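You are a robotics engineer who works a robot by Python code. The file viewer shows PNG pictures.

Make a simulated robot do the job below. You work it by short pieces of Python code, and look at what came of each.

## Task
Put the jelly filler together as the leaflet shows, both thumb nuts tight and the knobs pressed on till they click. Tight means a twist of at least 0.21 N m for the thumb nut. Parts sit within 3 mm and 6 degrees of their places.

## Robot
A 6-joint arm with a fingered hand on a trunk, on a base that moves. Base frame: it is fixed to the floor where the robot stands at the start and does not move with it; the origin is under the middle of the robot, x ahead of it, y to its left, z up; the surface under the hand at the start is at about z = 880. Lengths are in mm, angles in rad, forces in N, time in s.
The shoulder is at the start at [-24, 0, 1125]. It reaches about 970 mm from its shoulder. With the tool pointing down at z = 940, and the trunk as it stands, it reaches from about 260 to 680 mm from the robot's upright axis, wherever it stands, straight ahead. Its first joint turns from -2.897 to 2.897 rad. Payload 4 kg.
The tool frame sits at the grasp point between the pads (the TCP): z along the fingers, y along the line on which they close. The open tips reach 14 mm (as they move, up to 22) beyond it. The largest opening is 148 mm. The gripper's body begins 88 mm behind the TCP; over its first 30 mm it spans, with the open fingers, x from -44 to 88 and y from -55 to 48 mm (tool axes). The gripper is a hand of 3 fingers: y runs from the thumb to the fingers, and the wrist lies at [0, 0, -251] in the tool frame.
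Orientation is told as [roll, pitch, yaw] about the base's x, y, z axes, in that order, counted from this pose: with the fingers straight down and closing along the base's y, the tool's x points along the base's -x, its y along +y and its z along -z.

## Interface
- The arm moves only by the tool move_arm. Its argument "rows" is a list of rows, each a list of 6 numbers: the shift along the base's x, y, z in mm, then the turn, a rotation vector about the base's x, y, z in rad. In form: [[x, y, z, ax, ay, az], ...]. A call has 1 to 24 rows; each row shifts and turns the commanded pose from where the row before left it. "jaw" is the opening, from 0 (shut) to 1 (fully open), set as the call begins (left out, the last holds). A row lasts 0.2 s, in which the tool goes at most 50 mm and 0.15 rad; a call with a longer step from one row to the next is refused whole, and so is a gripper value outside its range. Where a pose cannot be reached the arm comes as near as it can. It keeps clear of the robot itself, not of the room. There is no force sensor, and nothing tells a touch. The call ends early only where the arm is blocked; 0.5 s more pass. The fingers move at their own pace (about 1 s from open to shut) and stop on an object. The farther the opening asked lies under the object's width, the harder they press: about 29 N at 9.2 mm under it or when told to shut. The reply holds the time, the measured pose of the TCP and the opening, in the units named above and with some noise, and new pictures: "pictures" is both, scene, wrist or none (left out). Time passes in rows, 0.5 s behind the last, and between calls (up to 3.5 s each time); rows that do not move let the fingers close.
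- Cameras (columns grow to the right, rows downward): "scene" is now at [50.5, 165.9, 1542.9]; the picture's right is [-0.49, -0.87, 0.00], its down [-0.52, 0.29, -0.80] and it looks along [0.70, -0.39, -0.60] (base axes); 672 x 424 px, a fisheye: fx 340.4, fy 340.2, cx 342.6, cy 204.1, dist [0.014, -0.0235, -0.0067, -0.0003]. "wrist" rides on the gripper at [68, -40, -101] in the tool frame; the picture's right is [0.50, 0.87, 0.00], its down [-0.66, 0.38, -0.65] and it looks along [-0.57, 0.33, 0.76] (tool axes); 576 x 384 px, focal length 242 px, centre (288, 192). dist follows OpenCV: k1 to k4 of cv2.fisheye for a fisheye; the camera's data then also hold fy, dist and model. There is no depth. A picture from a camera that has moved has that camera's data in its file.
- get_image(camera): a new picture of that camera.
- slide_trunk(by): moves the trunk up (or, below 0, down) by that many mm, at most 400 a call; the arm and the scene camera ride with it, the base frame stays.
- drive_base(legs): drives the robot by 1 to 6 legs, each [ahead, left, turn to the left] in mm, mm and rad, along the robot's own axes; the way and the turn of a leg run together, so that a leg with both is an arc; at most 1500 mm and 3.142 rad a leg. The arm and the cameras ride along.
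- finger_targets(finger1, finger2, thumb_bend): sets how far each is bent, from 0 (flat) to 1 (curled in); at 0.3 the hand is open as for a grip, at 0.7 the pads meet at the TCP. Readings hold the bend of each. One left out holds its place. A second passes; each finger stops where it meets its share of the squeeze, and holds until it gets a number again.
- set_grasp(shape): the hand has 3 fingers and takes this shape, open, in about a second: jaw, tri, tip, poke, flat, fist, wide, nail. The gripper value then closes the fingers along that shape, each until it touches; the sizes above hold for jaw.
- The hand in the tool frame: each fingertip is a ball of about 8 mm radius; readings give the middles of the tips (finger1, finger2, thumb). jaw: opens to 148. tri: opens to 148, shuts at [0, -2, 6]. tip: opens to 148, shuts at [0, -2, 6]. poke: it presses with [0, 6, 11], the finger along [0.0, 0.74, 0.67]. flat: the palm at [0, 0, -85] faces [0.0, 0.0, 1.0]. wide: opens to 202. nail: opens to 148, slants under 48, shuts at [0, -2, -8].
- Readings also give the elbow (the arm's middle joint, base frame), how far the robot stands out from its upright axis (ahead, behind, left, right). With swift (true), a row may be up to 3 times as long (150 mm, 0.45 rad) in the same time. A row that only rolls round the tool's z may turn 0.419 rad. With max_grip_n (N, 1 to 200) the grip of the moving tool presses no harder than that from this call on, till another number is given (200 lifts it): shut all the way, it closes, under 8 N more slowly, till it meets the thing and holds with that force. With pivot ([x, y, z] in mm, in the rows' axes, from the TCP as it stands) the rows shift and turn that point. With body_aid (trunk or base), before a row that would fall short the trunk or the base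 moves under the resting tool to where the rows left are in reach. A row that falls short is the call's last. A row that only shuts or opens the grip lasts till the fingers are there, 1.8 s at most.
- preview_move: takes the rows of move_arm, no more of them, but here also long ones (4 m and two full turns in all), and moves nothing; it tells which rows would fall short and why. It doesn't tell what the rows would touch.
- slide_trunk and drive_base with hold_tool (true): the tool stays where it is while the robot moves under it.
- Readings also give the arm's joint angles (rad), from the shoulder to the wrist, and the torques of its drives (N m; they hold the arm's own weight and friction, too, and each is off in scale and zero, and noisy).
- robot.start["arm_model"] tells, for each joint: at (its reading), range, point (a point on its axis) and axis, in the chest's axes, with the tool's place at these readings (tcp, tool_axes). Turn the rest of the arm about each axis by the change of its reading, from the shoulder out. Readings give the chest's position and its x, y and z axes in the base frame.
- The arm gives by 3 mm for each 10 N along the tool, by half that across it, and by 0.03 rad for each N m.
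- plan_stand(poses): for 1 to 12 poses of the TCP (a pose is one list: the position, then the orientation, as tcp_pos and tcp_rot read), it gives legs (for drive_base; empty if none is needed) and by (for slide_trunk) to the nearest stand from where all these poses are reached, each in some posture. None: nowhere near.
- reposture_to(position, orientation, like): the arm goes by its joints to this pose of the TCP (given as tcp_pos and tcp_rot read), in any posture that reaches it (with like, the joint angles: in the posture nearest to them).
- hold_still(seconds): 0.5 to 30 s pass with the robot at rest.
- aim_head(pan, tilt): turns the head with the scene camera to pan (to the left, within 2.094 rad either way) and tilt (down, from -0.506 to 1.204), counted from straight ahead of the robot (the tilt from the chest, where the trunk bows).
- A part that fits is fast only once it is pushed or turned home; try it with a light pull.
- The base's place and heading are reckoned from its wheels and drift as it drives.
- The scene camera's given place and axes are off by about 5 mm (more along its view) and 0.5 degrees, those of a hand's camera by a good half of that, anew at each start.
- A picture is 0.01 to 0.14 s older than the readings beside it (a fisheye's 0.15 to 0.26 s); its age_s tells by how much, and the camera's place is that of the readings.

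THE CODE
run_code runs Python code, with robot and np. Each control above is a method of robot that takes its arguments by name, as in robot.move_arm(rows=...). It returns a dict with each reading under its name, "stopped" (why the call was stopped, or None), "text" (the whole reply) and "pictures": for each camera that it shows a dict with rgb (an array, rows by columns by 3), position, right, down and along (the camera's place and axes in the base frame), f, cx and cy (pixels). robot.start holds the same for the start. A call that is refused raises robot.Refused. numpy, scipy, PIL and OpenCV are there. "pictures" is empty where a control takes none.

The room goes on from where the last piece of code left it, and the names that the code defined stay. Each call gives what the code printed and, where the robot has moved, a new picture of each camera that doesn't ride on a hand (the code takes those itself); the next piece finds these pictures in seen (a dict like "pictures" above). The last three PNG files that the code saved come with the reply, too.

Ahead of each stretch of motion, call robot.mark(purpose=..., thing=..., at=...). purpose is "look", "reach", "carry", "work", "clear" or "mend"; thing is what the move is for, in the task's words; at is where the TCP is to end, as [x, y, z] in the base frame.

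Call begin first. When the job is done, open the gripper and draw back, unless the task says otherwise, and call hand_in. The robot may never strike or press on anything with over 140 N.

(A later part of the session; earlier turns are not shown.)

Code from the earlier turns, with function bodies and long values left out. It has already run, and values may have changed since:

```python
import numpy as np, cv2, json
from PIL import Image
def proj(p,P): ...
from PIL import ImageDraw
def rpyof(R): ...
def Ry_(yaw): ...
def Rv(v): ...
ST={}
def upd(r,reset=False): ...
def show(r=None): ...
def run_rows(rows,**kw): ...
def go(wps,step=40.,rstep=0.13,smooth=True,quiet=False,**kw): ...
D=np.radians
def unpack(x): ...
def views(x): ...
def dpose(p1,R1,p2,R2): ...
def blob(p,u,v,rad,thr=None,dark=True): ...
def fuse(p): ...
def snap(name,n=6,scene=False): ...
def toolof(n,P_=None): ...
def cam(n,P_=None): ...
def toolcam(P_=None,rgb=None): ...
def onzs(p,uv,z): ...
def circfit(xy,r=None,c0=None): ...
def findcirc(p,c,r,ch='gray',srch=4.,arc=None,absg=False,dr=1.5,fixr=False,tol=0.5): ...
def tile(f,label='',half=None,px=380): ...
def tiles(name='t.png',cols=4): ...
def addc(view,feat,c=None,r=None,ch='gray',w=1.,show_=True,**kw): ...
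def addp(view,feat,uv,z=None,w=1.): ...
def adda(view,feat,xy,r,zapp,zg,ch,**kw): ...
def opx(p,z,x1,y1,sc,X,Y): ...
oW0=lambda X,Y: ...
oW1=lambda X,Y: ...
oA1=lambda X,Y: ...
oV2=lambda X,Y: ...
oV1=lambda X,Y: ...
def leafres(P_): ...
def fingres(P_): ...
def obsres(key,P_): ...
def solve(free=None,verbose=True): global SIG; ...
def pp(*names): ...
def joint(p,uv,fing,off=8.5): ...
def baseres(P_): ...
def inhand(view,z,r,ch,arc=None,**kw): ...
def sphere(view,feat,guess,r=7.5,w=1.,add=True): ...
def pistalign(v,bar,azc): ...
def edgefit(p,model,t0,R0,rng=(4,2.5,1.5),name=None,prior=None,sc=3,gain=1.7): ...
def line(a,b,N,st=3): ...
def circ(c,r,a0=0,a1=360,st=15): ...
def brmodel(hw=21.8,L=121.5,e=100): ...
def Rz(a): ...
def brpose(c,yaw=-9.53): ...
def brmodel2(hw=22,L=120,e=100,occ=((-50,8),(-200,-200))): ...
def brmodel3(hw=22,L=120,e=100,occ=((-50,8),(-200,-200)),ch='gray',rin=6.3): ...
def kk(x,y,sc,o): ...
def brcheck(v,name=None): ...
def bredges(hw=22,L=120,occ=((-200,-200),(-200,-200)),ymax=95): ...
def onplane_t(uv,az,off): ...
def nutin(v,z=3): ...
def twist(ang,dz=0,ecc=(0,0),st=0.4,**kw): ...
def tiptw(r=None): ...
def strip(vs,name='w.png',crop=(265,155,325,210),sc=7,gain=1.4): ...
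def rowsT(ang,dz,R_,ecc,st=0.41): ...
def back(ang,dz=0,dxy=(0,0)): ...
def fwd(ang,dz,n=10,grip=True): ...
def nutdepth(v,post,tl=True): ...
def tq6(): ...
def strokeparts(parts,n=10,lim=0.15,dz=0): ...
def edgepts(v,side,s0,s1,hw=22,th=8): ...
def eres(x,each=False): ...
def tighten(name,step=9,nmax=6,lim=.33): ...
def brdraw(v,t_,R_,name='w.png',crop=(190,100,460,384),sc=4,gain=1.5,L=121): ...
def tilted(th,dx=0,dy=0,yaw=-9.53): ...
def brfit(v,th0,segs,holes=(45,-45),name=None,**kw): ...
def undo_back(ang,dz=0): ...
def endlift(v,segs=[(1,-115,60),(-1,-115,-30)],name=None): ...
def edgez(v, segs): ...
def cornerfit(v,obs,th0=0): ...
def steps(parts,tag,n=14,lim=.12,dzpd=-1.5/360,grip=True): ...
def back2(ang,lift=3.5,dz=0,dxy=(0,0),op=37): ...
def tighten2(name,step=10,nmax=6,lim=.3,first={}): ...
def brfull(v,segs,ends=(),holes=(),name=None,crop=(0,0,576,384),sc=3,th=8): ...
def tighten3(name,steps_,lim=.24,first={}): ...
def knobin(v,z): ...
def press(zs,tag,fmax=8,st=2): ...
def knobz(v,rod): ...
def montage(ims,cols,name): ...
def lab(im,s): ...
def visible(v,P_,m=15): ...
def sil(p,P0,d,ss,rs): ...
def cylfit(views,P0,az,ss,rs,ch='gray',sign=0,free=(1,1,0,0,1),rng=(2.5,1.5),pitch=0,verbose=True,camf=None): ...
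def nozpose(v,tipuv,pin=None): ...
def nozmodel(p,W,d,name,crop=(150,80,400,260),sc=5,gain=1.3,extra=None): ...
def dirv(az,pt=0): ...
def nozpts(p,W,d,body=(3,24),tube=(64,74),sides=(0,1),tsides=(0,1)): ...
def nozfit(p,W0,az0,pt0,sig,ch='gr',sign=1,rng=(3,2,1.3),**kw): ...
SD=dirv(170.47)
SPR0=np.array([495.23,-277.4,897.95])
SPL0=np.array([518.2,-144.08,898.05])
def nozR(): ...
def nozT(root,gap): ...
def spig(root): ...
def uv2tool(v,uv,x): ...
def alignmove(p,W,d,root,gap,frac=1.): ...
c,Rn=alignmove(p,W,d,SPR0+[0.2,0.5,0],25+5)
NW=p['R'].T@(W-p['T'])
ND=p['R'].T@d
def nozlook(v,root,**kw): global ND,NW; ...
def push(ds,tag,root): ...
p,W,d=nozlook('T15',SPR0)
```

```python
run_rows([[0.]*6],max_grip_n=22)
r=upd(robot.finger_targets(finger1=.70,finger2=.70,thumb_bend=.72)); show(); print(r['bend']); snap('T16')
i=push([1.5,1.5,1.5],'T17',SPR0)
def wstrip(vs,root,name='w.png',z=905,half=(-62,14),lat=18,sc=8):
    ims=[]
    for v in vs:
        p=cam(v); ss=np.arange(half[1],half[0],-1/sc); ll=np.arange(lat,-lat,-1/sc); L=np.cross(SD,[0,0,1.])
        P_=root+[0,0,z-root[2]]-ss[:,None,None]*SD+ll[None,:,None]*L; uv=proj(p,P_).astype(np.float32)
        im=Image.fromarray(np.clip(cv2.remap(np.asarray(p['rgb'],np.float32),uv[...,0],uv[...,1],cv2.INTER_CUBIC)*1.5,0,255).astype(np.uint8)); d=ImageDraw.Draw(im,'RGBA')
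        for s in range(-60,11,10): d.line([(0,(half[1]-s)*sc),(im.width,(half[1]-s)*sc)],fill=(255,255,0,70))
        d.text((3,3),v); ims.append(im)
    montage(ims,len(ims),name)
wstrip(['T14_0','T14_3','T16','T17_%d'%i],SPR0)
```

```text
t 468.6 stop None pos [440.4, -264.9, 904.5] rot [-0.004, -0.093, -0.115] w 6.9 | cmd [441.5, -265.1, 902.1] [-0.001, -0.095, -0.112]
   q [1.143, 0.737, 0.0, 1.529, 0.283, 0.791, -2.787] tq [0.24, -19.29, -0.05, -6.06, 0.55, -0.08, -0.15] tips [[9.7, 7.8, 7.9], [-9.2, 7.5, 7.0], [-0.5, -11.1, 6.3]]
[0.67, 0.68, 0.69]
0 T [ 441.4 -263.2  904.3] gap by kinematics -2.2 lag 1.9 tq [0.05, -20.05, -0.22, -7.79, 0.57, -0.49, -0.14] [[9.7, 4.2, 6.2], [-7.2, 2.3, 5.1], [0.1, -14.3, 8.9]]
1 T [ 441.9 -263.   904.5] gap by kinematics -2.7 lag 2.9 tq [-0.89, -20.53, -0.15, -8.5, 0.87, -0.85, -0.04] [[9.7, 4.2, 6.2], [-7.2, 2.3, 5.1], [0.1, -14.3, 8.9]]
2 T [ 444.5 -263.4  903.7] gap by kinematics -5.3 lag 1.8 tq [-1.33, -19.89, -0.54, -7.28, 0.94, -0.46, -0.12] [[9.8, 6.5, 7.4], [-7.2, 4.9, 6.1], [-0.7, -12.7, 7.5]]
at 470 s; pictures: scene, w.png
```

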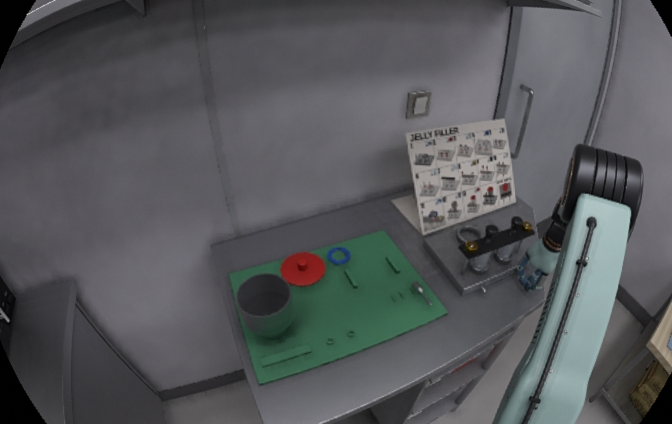

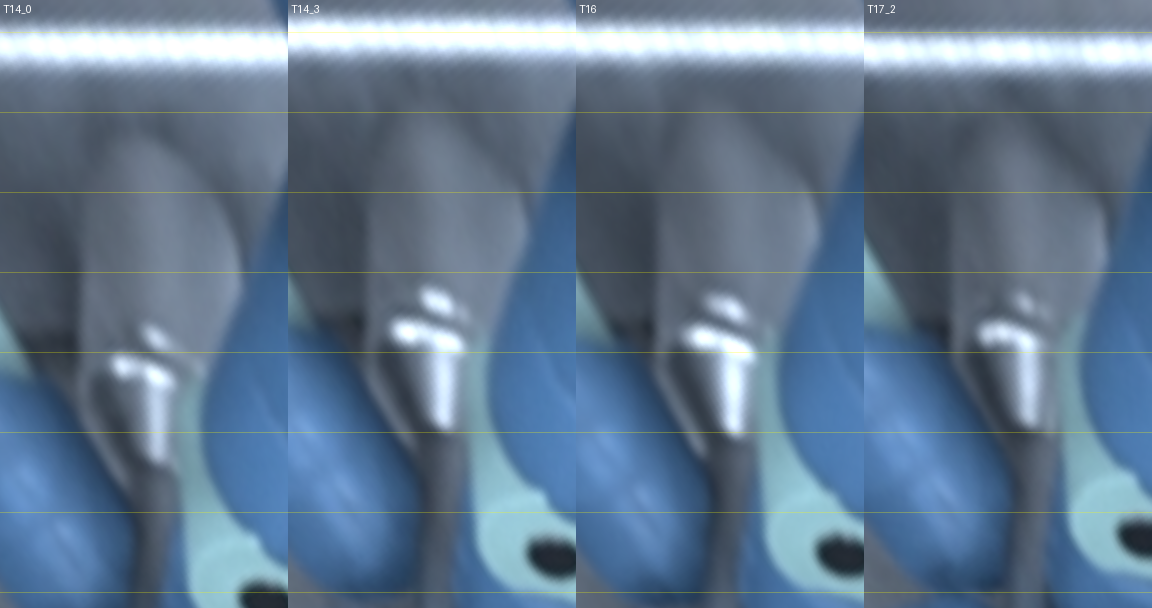

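```python
i=push([-3,-2.5,-2],'T18',SPR0)
wstrip(['T17_2','T18_0','T18_1','T18_2'],SPR0)
```

```text
0 T [ 445.4 -265.6  903. ] gap by kinematics -6.6 lag -2.4 tq [1.87, -19.92, -0.01, -5.78, 0.06, 0.66, -0.04] [[7.9, 5.7, 6.2], [-7.1, 6.6, 7.0], [-0.5, -12.0, 4.9]]
1 T [ 442.9 -262.9  902.7] gap by kinematics -3.7 lag -2.0 tq [3.57, -21.17, 0.08, -6.45, -0.34, 0.38, -0.06] [[8.4, 5.3, 6.5], [-6.5, 5.2, 6.5], [-0.3, -12.8, 3.9]]
2 T [ 439.6 -264.   902.8] gap by kinematics -0.6 lag -0.9 tq [4.15, -22.1, -0.17, -6.59, -0.36, 0.55, -0.07] [[4.7, 5.6, 5.8], [-10.2, 4.8, 6.8], [0.1, -11.9, 2.4]]
at 472 s; pictures: scene, w.png
```

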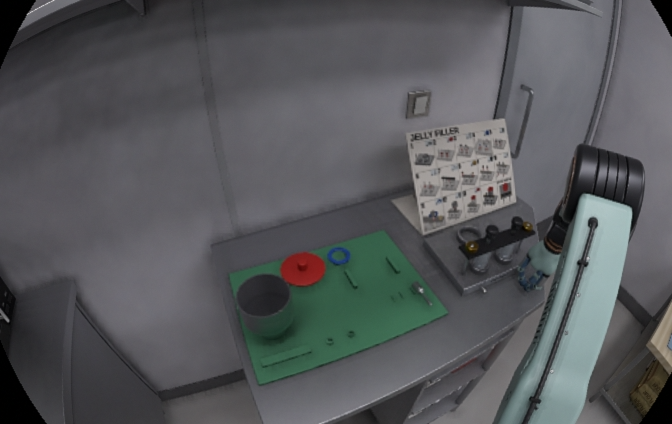

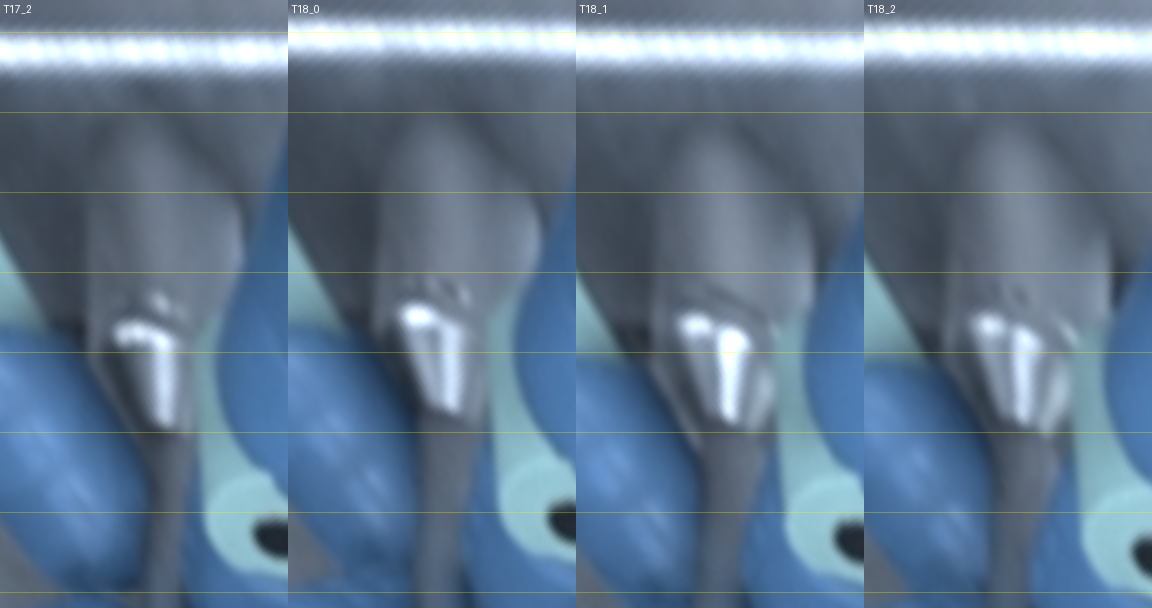

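```python
run_rows([[0.]*6,[0.]*6],jaw=28/148,max_grip_n=200); show()
p=snap('T19'); th=np.array(ST['r']['fingertips'][2]); LEFT=np.cross(SD,[0,0,1.])
tipc=SPR0+75.7*SD; Tt=tipc+11.5*SD+[0,0,.6]-p['R']@th; dlt=Tt-p['T']; print(dlt,dlt@SD,dlt@LEFT,LEFT)
back_=(dlt@SD)*SD
go([(ST['cp']+back_*.95+[0,0,dlt[2]],None,16),(ST['cp']+dlt,None,10)],smooth=False)
p=snap('T20'); thw=p['T']+p['R']@np.array(ST['r']['fingertips'][2]); print(thw-tipc)
nozmodel(p,SPR0+.7*SD,SD,'w.png',crop=(150,135,335,315),sc=5,gain=1.7)
```

```text
t 473.3 stop None pos [439.5, -264.6, 904.0] rot [-0.002, -0.095, -0.112] w 32.9 | cmd [438.5, -264.6, 902.1] [-0.001, -0.095, -0.112]
   q [1.148, 0.733, 0.0, 1.536, 0.286, 0.787, -2.798] tq [2.4, -19.35, -0.13, -6.18, -0.04, -0.14, 0.02] tips [[17.4, 12.1, 6.0], [-20.1, 11.0, 6.4], [-0.4, -25.4, 5.4]]
[-28.   25.8  -0.8] 31.924413683434793 20.801058926023813 [ 0.2  1.  -0. ]
t 474.8 stop None pos [411.5, -238.8, 902.4] rot [-0.002, -0.095, -0.112] w 29.1 | cmd [410.5, -238.8, 901.3] [-0.001, -0.095, -0.112]
   q [1.175, 0.667, 0.0, 1.684, 0.314, 0.714, -2.861] tq [2.54, -18.41, -0.12, -5.66, -0.03, -0.19, -0.08] tips [[18.6, 11.3, 6.0], [-20.1, 11.0, 6.4], [-0.8, -22.0, 6.0]]
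[-9.9  3.9 -1.1]
at 475 s; pictures: scene, w.png
```

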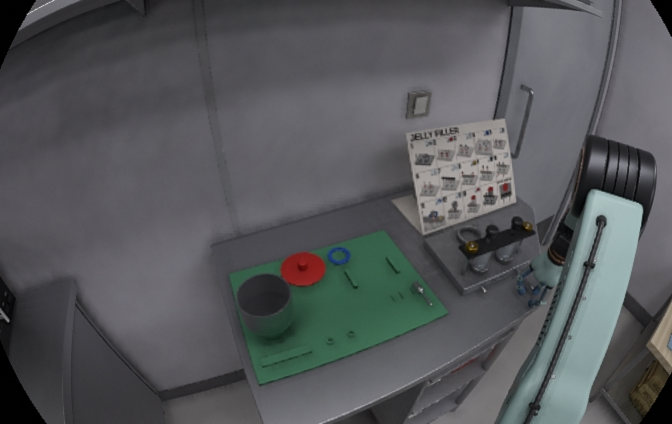

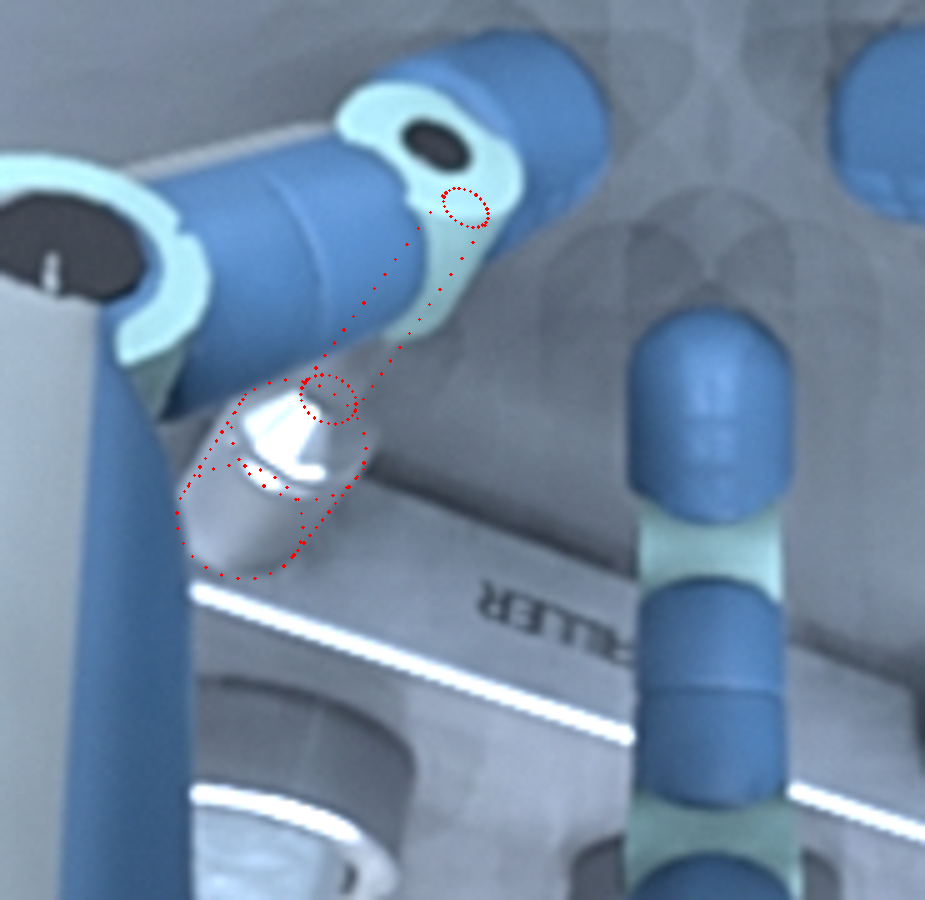

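```python
go([(ST['cp']-2.3*LEFT+[0,0,1.2],None)],smooth=False,quiet=True)
i=push([3,2,1.5],'T21',SPR0)
wstrip(['T20']+['T21_%d'%j for j in range(i+1)],SPR0)
```

```text
0 T [ 413.7 -241.   904.8] gap by kinematics 28.7 lag -0.6 tq [2.1, -17.62, -0.08, -6.01, -0.11, -0.05, -0.06] [[18.6, 11.3, 6.0], [-20.1, 11.0, 6.4], [-0.8, -22.0, 6.0]]
1 T [ 415.7 -240.6  904.6] gap by kinematics 26.8 lag -0.5 tq [1.84, -18.35, -0.04, -6.09, 0.04, -0.19, -0.03] [[18.6, 11.3, 6.0], [-20.1, 11.0, 6.4], [-0.8, -22.0, 6.0]]
2 T [ 416.5 -241.9  904.7] gap by kinematics 25.9 lag 0.1 tq [1.22, -18.6, -0.12, -6.34, 0.31, -0.29, -0.05] [[18.6, 11.3, 6.0], [-20.1, 11.0, 6.4], [-0.8, -22.0, 6.0]]
at 477 s; pictures: scene, w.png
```

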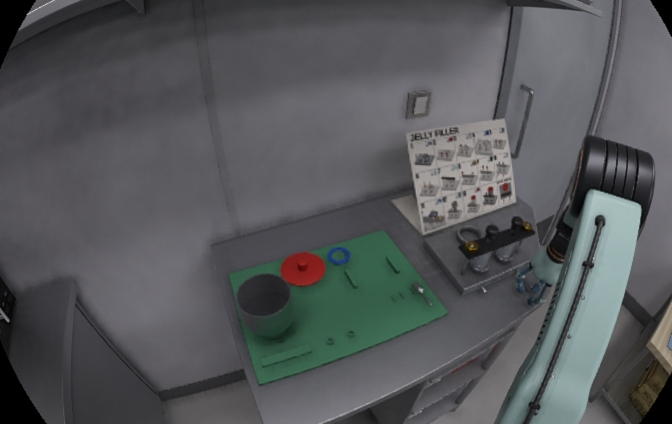

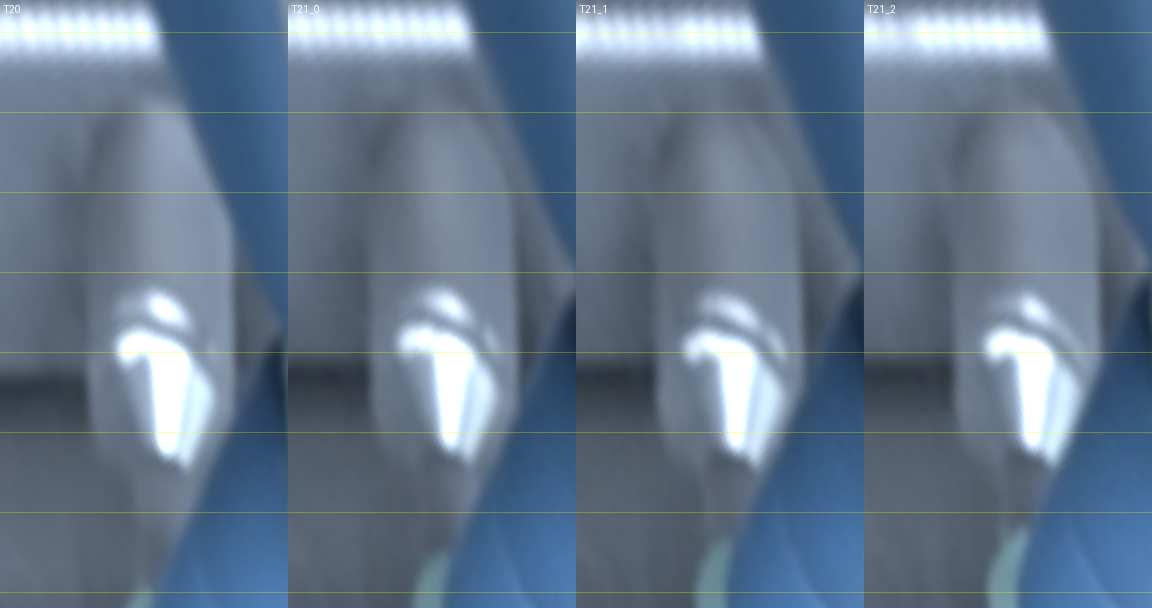

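```python
i=push([2.2,2],'T22',SPR0)
wstrip(['T21_2']+['T22_%d'%j for j in range(i+1)],SPR0)
```

```text
0 T [ 417.5 -240.9  904.8] gap by kinematics 25.0 lag 1.4 tq [-0.42, -19.01, -0.38, -7.03, 0.77, -0.66, -0.16] [[18.6, 11.3, 6.0], [-20.1, 11.0, 6.4], [-0.8, -22.0, 6.0]]
1 T [ 418.  -241.   905.1] gap by kinematics 24.6 lag 2.9 tq [-2.21, -20.16, 0.03, -8.5, 1.42, -1.05, -0.26] [[18.6, 11.3, 6.0], [-20.1, 11.0, 6.4], [0.2, -21.1, 5.5]]
at 478 s; pictures: scene, w.png
```

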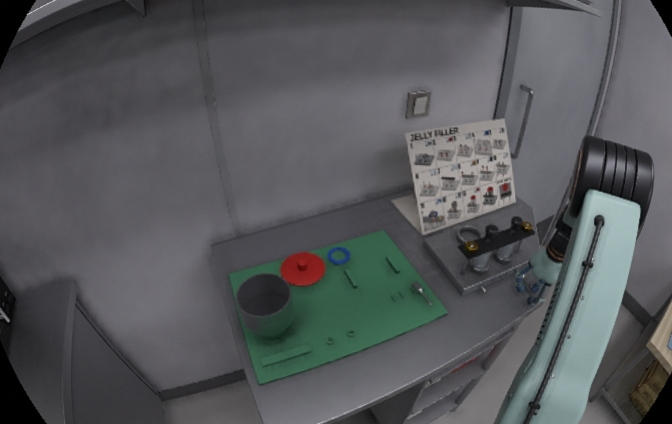

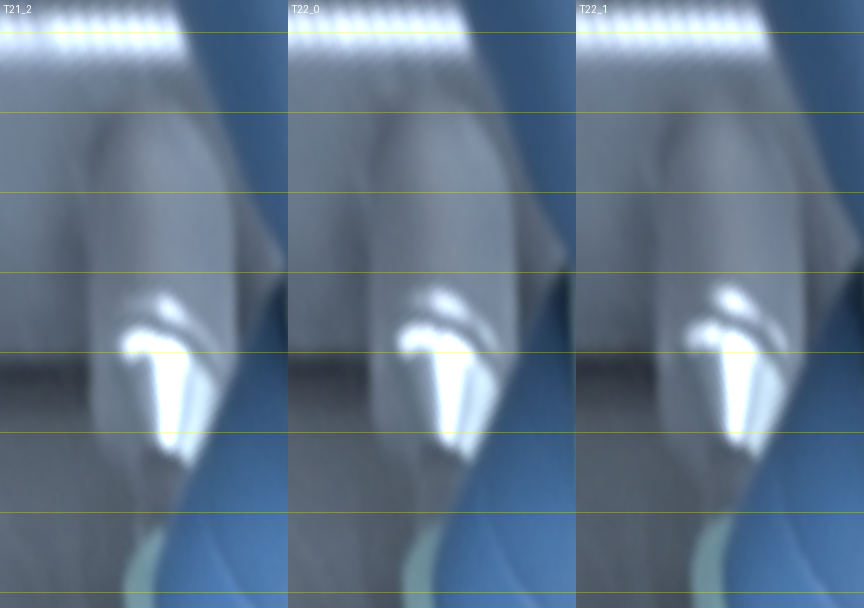

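```python
i=push([2.8],'T23',SPR0)
robot.mark(purpose='clear',thing='nozzle on the right spigot',at=[405,-235,935])
go([(ST['cp']+10*SD,None,5),(ST['cp']+16*SD+[0,3,30],None,16)],smooth=False); p=snap('T24')
wstrip(['T22_1','T23_0','T24'],SPR0)
nozmodel(p,SPR0+.3*SD,SD,'o.png',crop=(150,105,335,285),sc=5,gain=1.7)
```

```text
0 T [ 417.6 -240.4  904.2] gap by kinematics 25.1 lag 6.2 tq [-6.9, -20.52, 0.14, -10.01, 2.42, -1.57, -0.41] [[18.6, 11.3, 6.0], [-20.1, 11.0, 6.4], [0.1, -21.1, 5.8]]
t 480.6 stop None pos [409.5, -235.7, 935.0] rot [-0.001, -0.095, -0.113] w 28.6 | cmd [407.6, -237.7, 932.5] [-0.001, -0.095, -0.112]
   q [1.185, 0.606, 0.0, 1.688, 0.298, 0.77, -2.847] tq [2.09, -17.36, -0.09, -6.65, -0.12, -0.02, 0.0] tips [[18.6, 11.3, 6.0], [-20.1, 11.0, 6.4], [-0.7, -22.9, 6.5]]
at 481 s; pictures: scene, w.png, o.png
```

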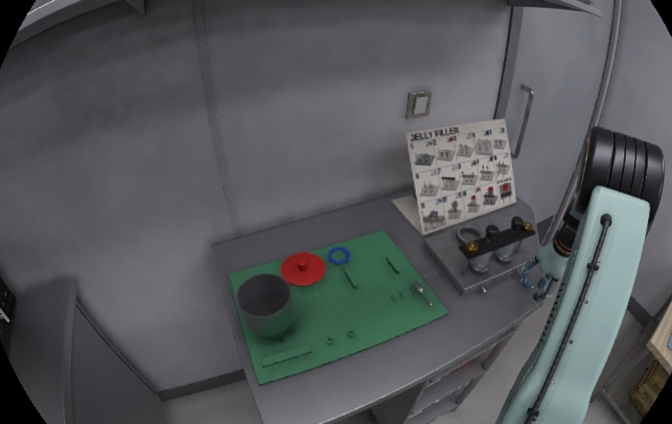

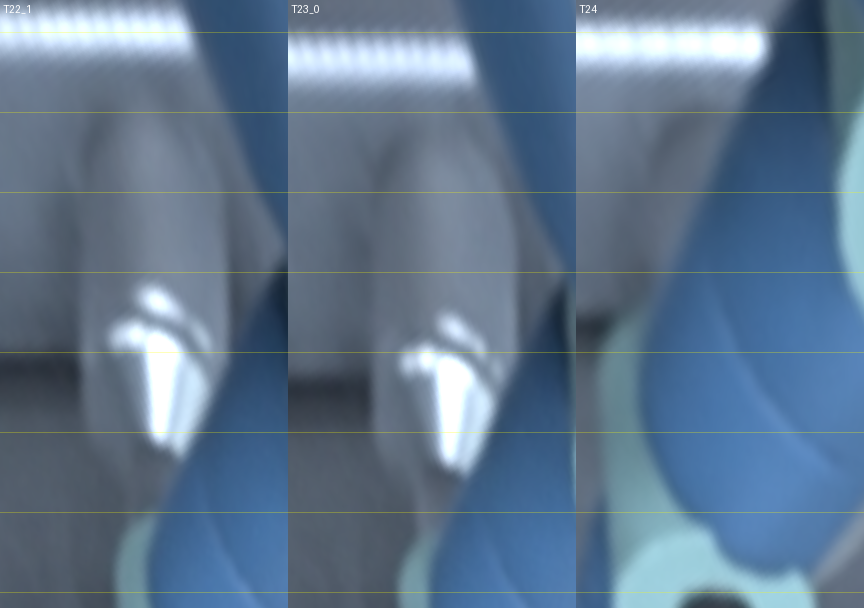

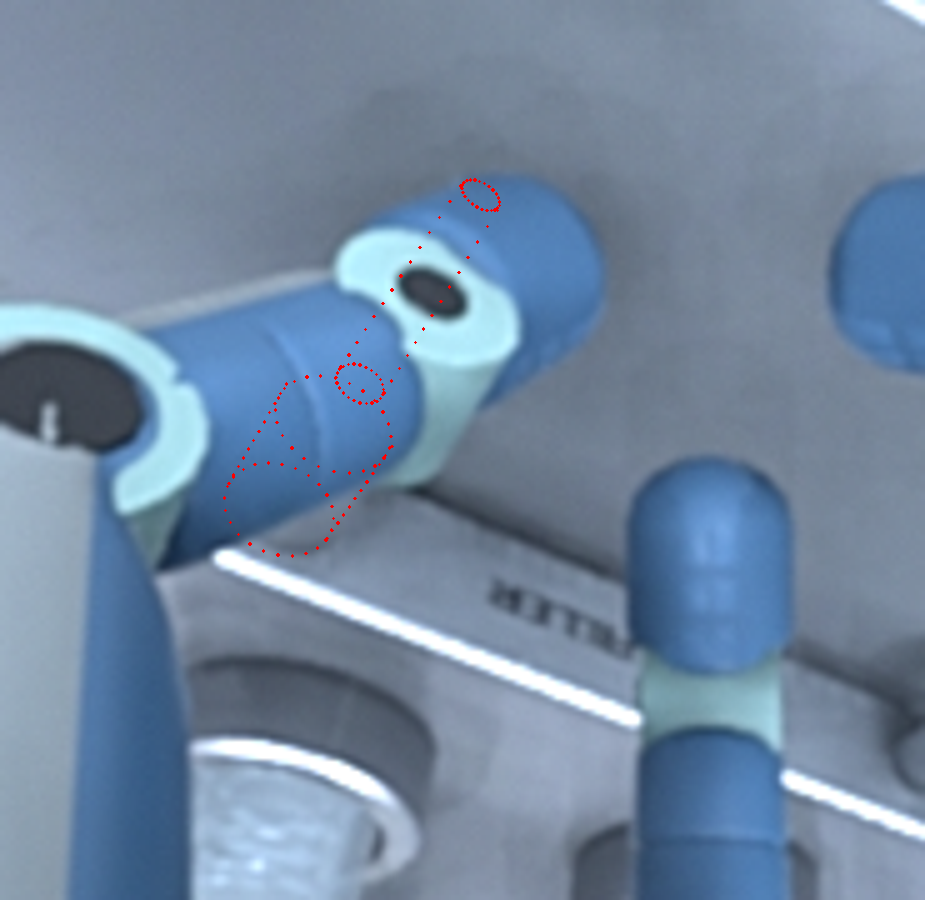

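```python
print(ST['r']['robot x, y, heading'])
robot.mark(purpose='reach',thing='second nozzle',at=[563,7,905])
go([([440,-100,958],Ry_(D(-5.1))),([535,0,955],None),([561.8,5.8,934],None,20)],max_grip_n=10)
p=snap('U1'); WB,dB=nozfit(p,[618.3,-2.3,898],174.9,0,[3,3,.05,3,.05],sides=(0,1)); nozmodel(p,WB,dB,'w.png',crop=(200,105,345,245),sc=6,gain=1.3)
```

```text
[198.6, 256.1, 0.003]
t 483.1 stop None pos [562.3, 6.5, 934.8] rot [-0.001, 0.0, -0.09] w 28.0 | cmd [561.8, 5.8, 934.0] [0.0, -0.0, -0.089]
   q [0.586, 0.401, 0.0, 1.958, 0.115, 0.674, -2.152] tq [1.52, -15.47, -0.03, -5.39, -0.01, -0.21, -0.08] tips [[18.6, 11.3, 6.0], [-20.1, 11.0, 6.4], [-0.3, -22.1, 5.5]]
U1 W [617.63, -1.66, 898.0] az 174.91 pt 0.0 rms 0.54 51 | tool [-55.35, -3.81, 37.2] [1.0, -0.001, 0.001]
at 483 s; pictures: scene, w.png
```

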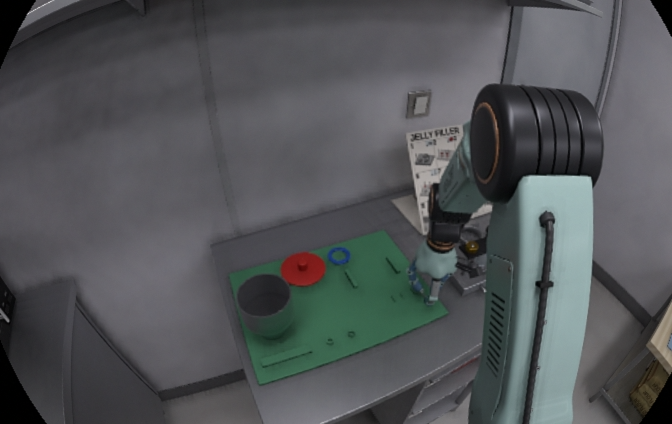

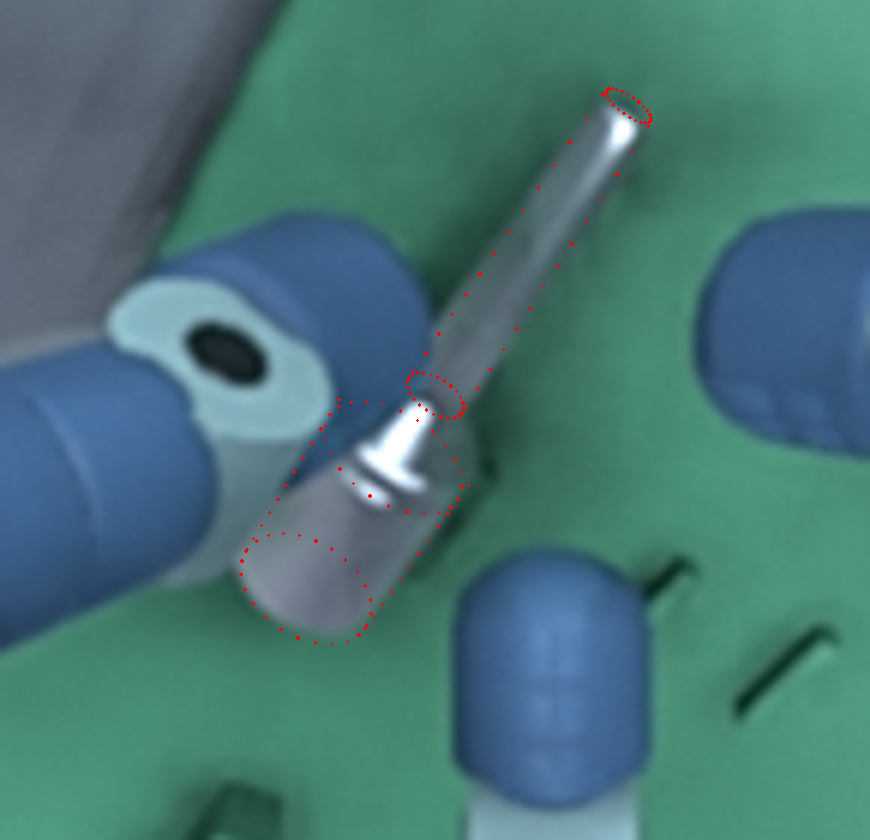

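```python
c=ST['cp'][:2]+[-.5,0]
go([(np.r_[c,916],None,10),(np.r_[c,903.2],None,4.5)],smooth=False); p=snap('U2')
r=upd(robot.finger_targets(finger1=.685,finger2=.685,thumb_bend=.695)); show(); print(r['bend']); p=snap('U3')
robot.mark(purpose='carry',thing='second nozzle onto the left spigot',at=[462,-131,905])
run_rows([[0.]*6,[0,0,1.5,0,0,0],[0,0,3,0,0,0],[0,0,6,0,0,0],[-2,0,10,0,0,0],[-10,-2,12,0,0,0]]); show(); p=snap('U4')
ims=[]
W2,d2=nozfit(cam('U2'),WB,174.9,0,[3,3,.05,3,.05]); ims.append(nozmodel(cam('U2'),W2,d2,None,crop=(215,135,335,255),sc=4))
W3,d3=nozfit(cam('U3'),W2,174.5,0,[3,3,.05,4,.3]); ims.append(nozmodel(cam('U3'),W3,d3,None,crop=(215,135,335,255),sc=4))
xa=((cam('U2')['R'].T@(W2-cam('U2')['T']))[0]+(cam('U3')['R'].T@(W3-cam('U3')['T']))[0])/2
W,d=nozfit(p,p['T']+p['R']@[xa,-2.5,8.5],175,0,[.3,3,3,4,3],rng=(5,3,2,1.3)); ims.append(nozmodel(p,W,d,None,crop=(215,135,335,255),sc=4))
montage(ims,3,'w.png')
```

```text
t 484.4 stop None pos [563.4, 6.6, 904.8] rot [-0.001, 0.0, -0.09] w 28.0 | cmd [561.3, 5.8, 903.2] [0.0, -0.0, -0.089]
   q [0.583, 0.461, 0.0, 1.972, 0.126, 0.602, -2.162] tq [1.19, -15.39, -0.02, -5.51, -0.05, -0.11, -0.05] tips [[18.6, 11.3, 6.0], [-20.1, 11.0, 6.4], [-0.3, -22.1, 5.5]]
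t 485.6 stop None pos [563.1, 6.4, 907.3] rot [-0.001, -0.002, -0.09] w 9.2 | cmd [561.3, 5.8, 903.2] [0.0, -0.0, -0.089]
   q [0.583, 0.457, 0.0, 1.97, 0.126, 0.604, -2.162] tq [1.38, -13.6, -0.44, -4.36, 0.02, 0.01, -0.1] tips [[13.7, 8.1, 8.6], [-13.2, 8.5, 7.6], [0.7, -12.5, 7.3]]
[0.65, 0.65, 0.69]
t 487.2 stop None pos [550.8, 5.5, 937.1] rot [-0.001, -0.002, -0.09] w 7.7 | cmd [549.3, 3.8, 935.7] [0.0, -0.0, -0.089]
   q [0.607, 0.38, 0.0, 1.993, 0.122, 0.66, -2.178] tq [0.44, -14.04, 0.14, -5.77, -0.17, -0.01, 0.05] tips [[13.4, 9.2, 7.0], [-12.2, 8.3, 7.7], [0.1, -10.2, 6.0]]
U2 W [618.3, -2.4, 898.0] az 174.0 pt 0.0 rms 0.63 36 | tool [-55.79, -4.18, 7.25] [1.0, 0.015, 0.0]
U3 W [618.59, -1.55, 898.0] az 173.87 pt 0.01 rms 0.59 31 | tool [-56.47, -3.24, 9.49] [1.0, 0.017, -0.001]
U4 W [607.17, 0.19, 930.85] az 173.48 pt 0.31 rms 0.7 7 | tool [-56.13, 0.34, 7.02] [1.0, 0.024, -0.008]
at 487 s; pictures: scene, w.png
```

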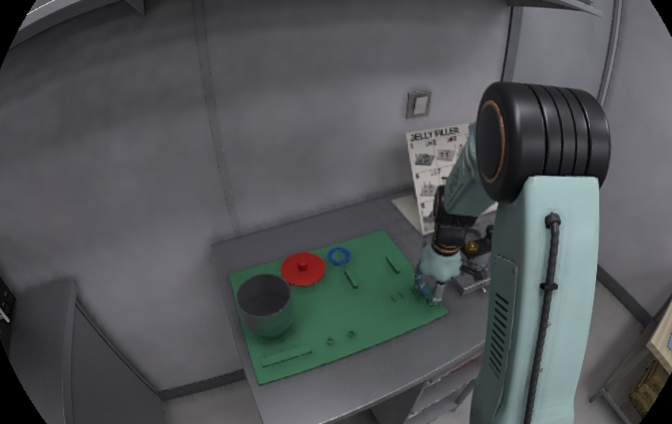

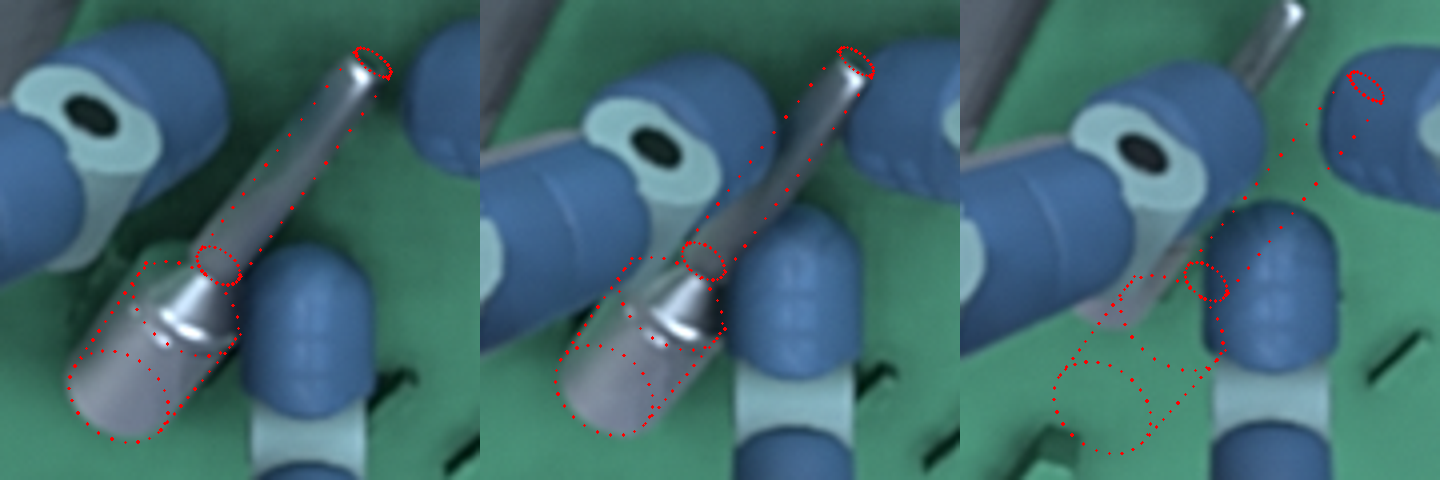

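```python
robot.mark(purpose='mend',thing='second nozzle',at=[563,6,906])
go([([561,5.6,926],None,12)],smooth=False,jaw=28/148,max_grip_n=12)
p=snap('U5'); WB,dB=nozfit(p,[618.3,-2,898],174.5,0,[3,3,.05,3,.05])
azb=np.degrees(np.arctan2(dB[1],dB[0])); tgt=WB+56*dB+4.0*np.cross(dB,[0,0,1.]); c=ST['cp'][:2]+tgt[:2]-p['T'][:2]; print(c-ST['cp'][:2],azb)
assert np.linalg.norm(c-ST['cp'][:2])<5
go([(np.r_[c,915],Ry_(D(azb-180)),11),(np.r_[c,904.8],None,4)],smooth=False); p=snap('U6')
r=upd(robot.finger_targets(finger1=.685,finger2=.685,thumb_bend=.695)); show(); print(r['bend']); p=snap('U7')
tp=np.array(r['fingertips']); print('gap',tp[:2,1].mean()-tp[2,1]); strip(['U5','U6','U7'],crop=(215,135,335,255),sc=4,gain=1.3)
```

```text
t 488.1 stop None pos [563.2, 6.8, 927.5] rot [-0.002, 0.001, -0.089] w 27.3 | cmd [561.0, 5.6, 926.0] [0.0, -0.0, -0.089]
   q [0.586, 0.415, 0.0, 1.963, 0.117, 0.653, -2.155] tq [1.46, -15.09, -0.43, -5.15, -0.04, -0.16, -0.12] tips [[17.7, 11.5, 6.1], [-18.8, 11.6, 5.6], [-0.4, -22.3, 5.7]]
U5 W [614.27, -1.08, 898.0] az 176.31 pt 0.0 rms 0.68 40 | tool [-52.57, -3.33, 29.59] [1.0, -0.024, 0.001]
[-3.6 -0.5] 176.31085649981708
t 489.4 stop None pos [558.2, 6.4, 906.6] rot [-0.002, 0.0, -0.062] w 27.4 | cmd [557.4, 5.1, 904.8] [0.0, 0.0, -0.064]
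   q [0.59, 0.454, 0.0, 1.981, 0.127, 0.6, -2.196] tq [0.9, -15.41, -0.18, -5.36, -0.05, -0.1, -0.08] tips [[17.7, 11.5, 6.1], [-18.8, 11.6, 5.6], [-0.4, -22.3, 5.7]]
t 490.7 stop None pos [558.0, 6.5, 906.8] rot [-0.002, 0.0, -0.062] w 7.4 | cmd [557.4, 5.1, 904.8] [0.0, 0.0, -0.064]
   q [0.59, 0.452, 0.0, 1.981, 0.127, 0.6, -2.196] tq [1.01, -15.07, -0.1, -5.53, -0.15, -0.07, -0.03] tips [[12.4, 8.0, 7.2], [-10.6, 8.5, 6.8], [-0.1, -11.5, 6.6]]
[0.66, 0.67, 0.7]
gap 19.75
at 491 s; pictures: scene, w.png
```

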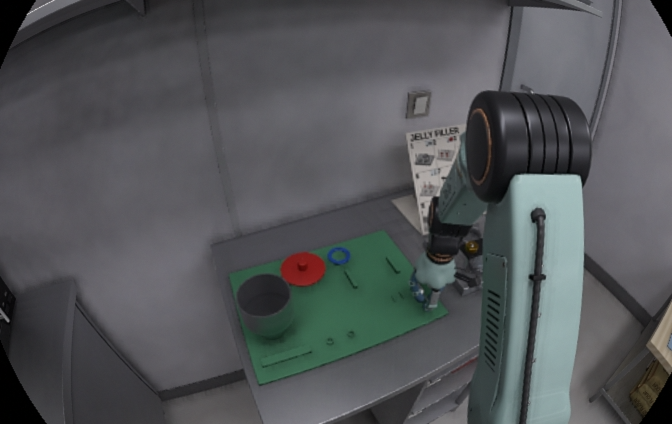

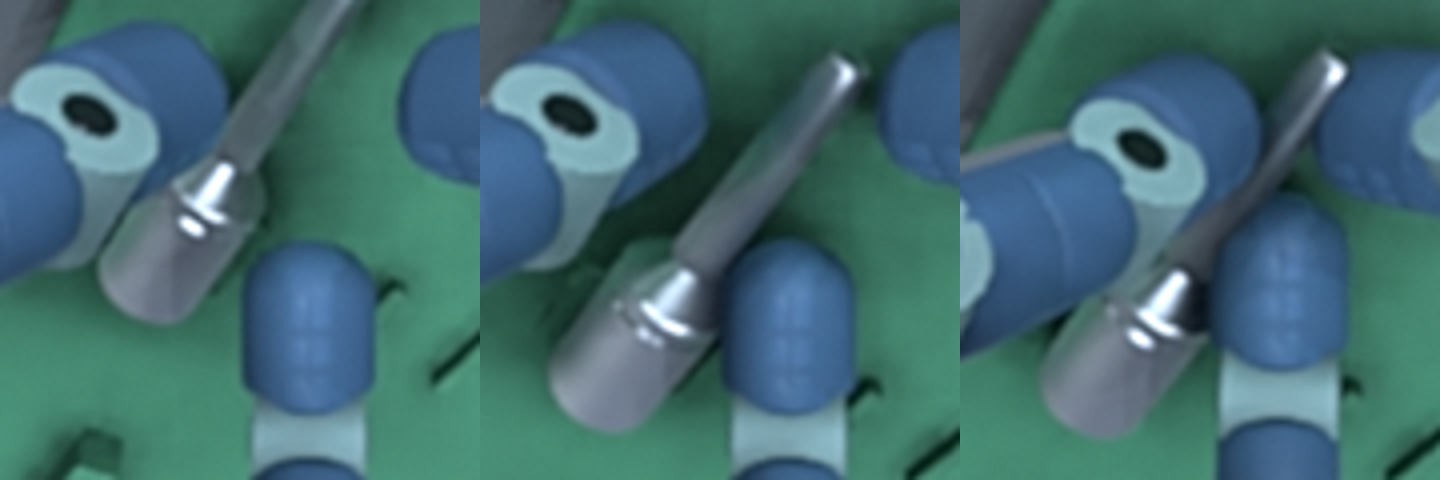

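```python
robot.mark(purpose='carry',thing='second nozzle onto the left spigot',at=[462,-131,905])
run_rows([[0.]*6,[0,0,1.5,0,0,0],[0,0,3,0,0,0],[0,0,6,0,0,0],[0,0,8,0,0,0]]); show(); print(ST['r']['bend']); p=snap('U8')
ims=[]
W2,d2=nozfit(cam('U6'),WB,176,0,[3,3,.05,3,.05]); ims.append(nozmodel(cam('U6'),W2,d2,None,crop=(215,135,335,255),sc=4))
W3,d3=nozfit(cam('U7'),W2,176,0,[3,3,.05,4,.3]); ims.append(nozmodel(cam('U7'),W3,d3,None,crop=(215,135,335,255),sc=4))
xa=((cam('U6')['R'].T@(W2-cam('U6')['T']))[0]+(cam('U7')['R'].T@(W3-cam('U7')['T']))[0])/2
W,d=nozfit(p,p['T']+p['R']@[xa,-2,9],176,0,[.3,3,3,4,3],rng=(5,3,2,1.3)); ims.append(nozmodel(p,W,d,None,crop=(215,135,335,255),sc=4))
montage(ims,3,'w.png')
```

```text
t 492.1 stop None pos [559.1, 7.2, 925.0] rot [-0.002, 0.0, -0.062] w 6.1 | cmd [557.4, 5.1, 923.3] [0.0, 0.0, -0.064]
   q [0.592, 0.415, 0.0, 1.976, 0.12, 0.642, -2.189] tq [0.92, -15.16, 0.27, -5.13, -0.09, -0.17, -0.07] tips [[10.4, 7.2, 7.0], [-9.7, 7.3, 6.6], [-0.1, -11.5, 6.6]]
[0.67, 0.67, 0.69]
U6 W [615.27, -2.05, 898.0] az 174.84 pt 0.0 rms 0.39 36 | tool [-56.91, -5.22, 9.55] [1.0, 0.027, -0.0]
U7 W [615.56, 0.33, 898.0] az 177.88 pt 0.0 rms 0.39 20 | tool [-57.25, -2.9, 9.79] [1.0, -0.026, -0.0]
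U8 W [615.65, 0.23, 915.55] az 175.53 pt 0.26 rms 0.45 45 | tool [-57.02, -3.12, 9.46] [1.0, 0.015, -0.004]
at 492 s; pictures: scene, w.png
```

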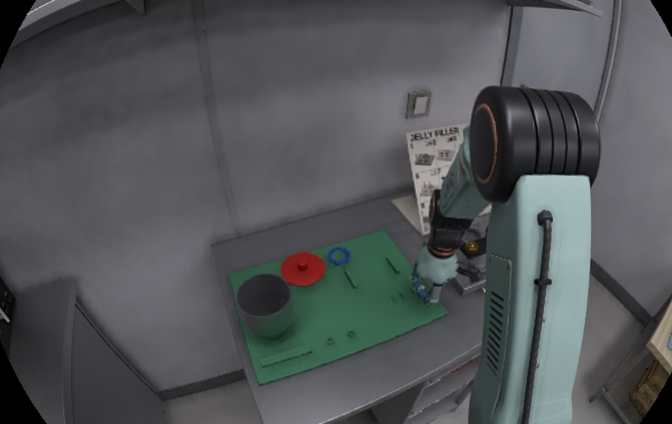

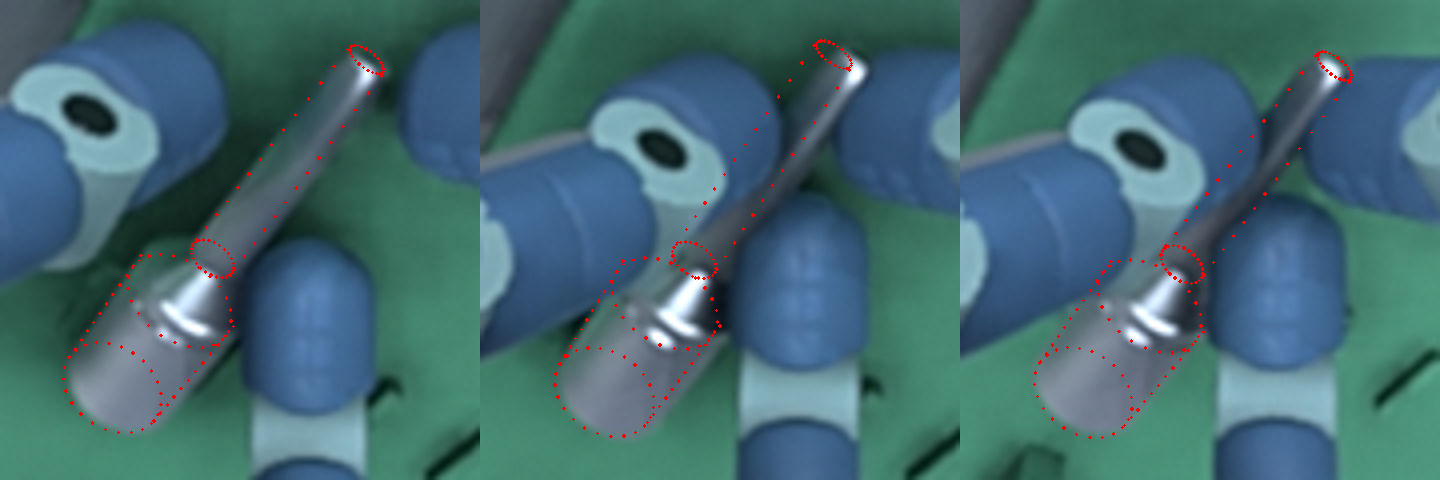

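```python
import inspect
NW=p['R'].T@(W-p['T']); ND=p['R'].T@d
print(NW,ND)
print(ST['cp'],ST['p'])
Rn=nozR(); T_=nozT(SPL0,34)
print(Rn,T_,rpyof(Rn))
```

```text
[-57.   -3.1   9.5] [ 1.  0. -0.]
[557.4   5.1 923.3] [559.1   7.2 925. ]
[[-1.   0.2  0. ]
 [ 0.2  1.  -0. ]
 [-0.  -0.  -1. ]] [ 428.7 -126.8  907.3] [-0.  -0.  -0.2]
at 492 s; pictures: none, as the robot has not moved
```

```python
robot.mark(purpose="carry",thing="second nozzle",at=[float(x) for x in T_.round(1)])
go([(np.array([525,-20,948.]),None),(np.array([450,-80,946.]),Rn),(T_+[0,10,18],Rn),(T_+[0,0,-1],Rn,15)],step=30)
p,W,d=nozlook('V1',SPL0,rng=(7,4,2.5,1.3))
```

```text
t 494.5 stop None pos [429.6, -127.2, 909.0] rot [-0.001, -0.008, -0.147] w 6.0 | cmd [428.7, -126.8, 906.3] [-0.0, -0.004, -0.151]
   q [1.002, 0.489, 0.0, 1.976, 0.204, 0.609, -2.588] tq [1.61, -15.27, -0.17, -5.39, -0.16, -0.14, -0.12] tips [[10.4, 7.2, 7.0], [-9.7, 7.3, 6.6], [-0.1, -11.5, 6.6]]
V1 W [485.99, -137.25, 900.42] az 172.03 pt -0.54 rms 0.46 30 | tool [-56.99, -2.88, 9.36] [1.0, -0.006, 0.002]
gap to root 32.9 left 1.41 up 2.37
at 495 s; pictures: scene, w.png
```

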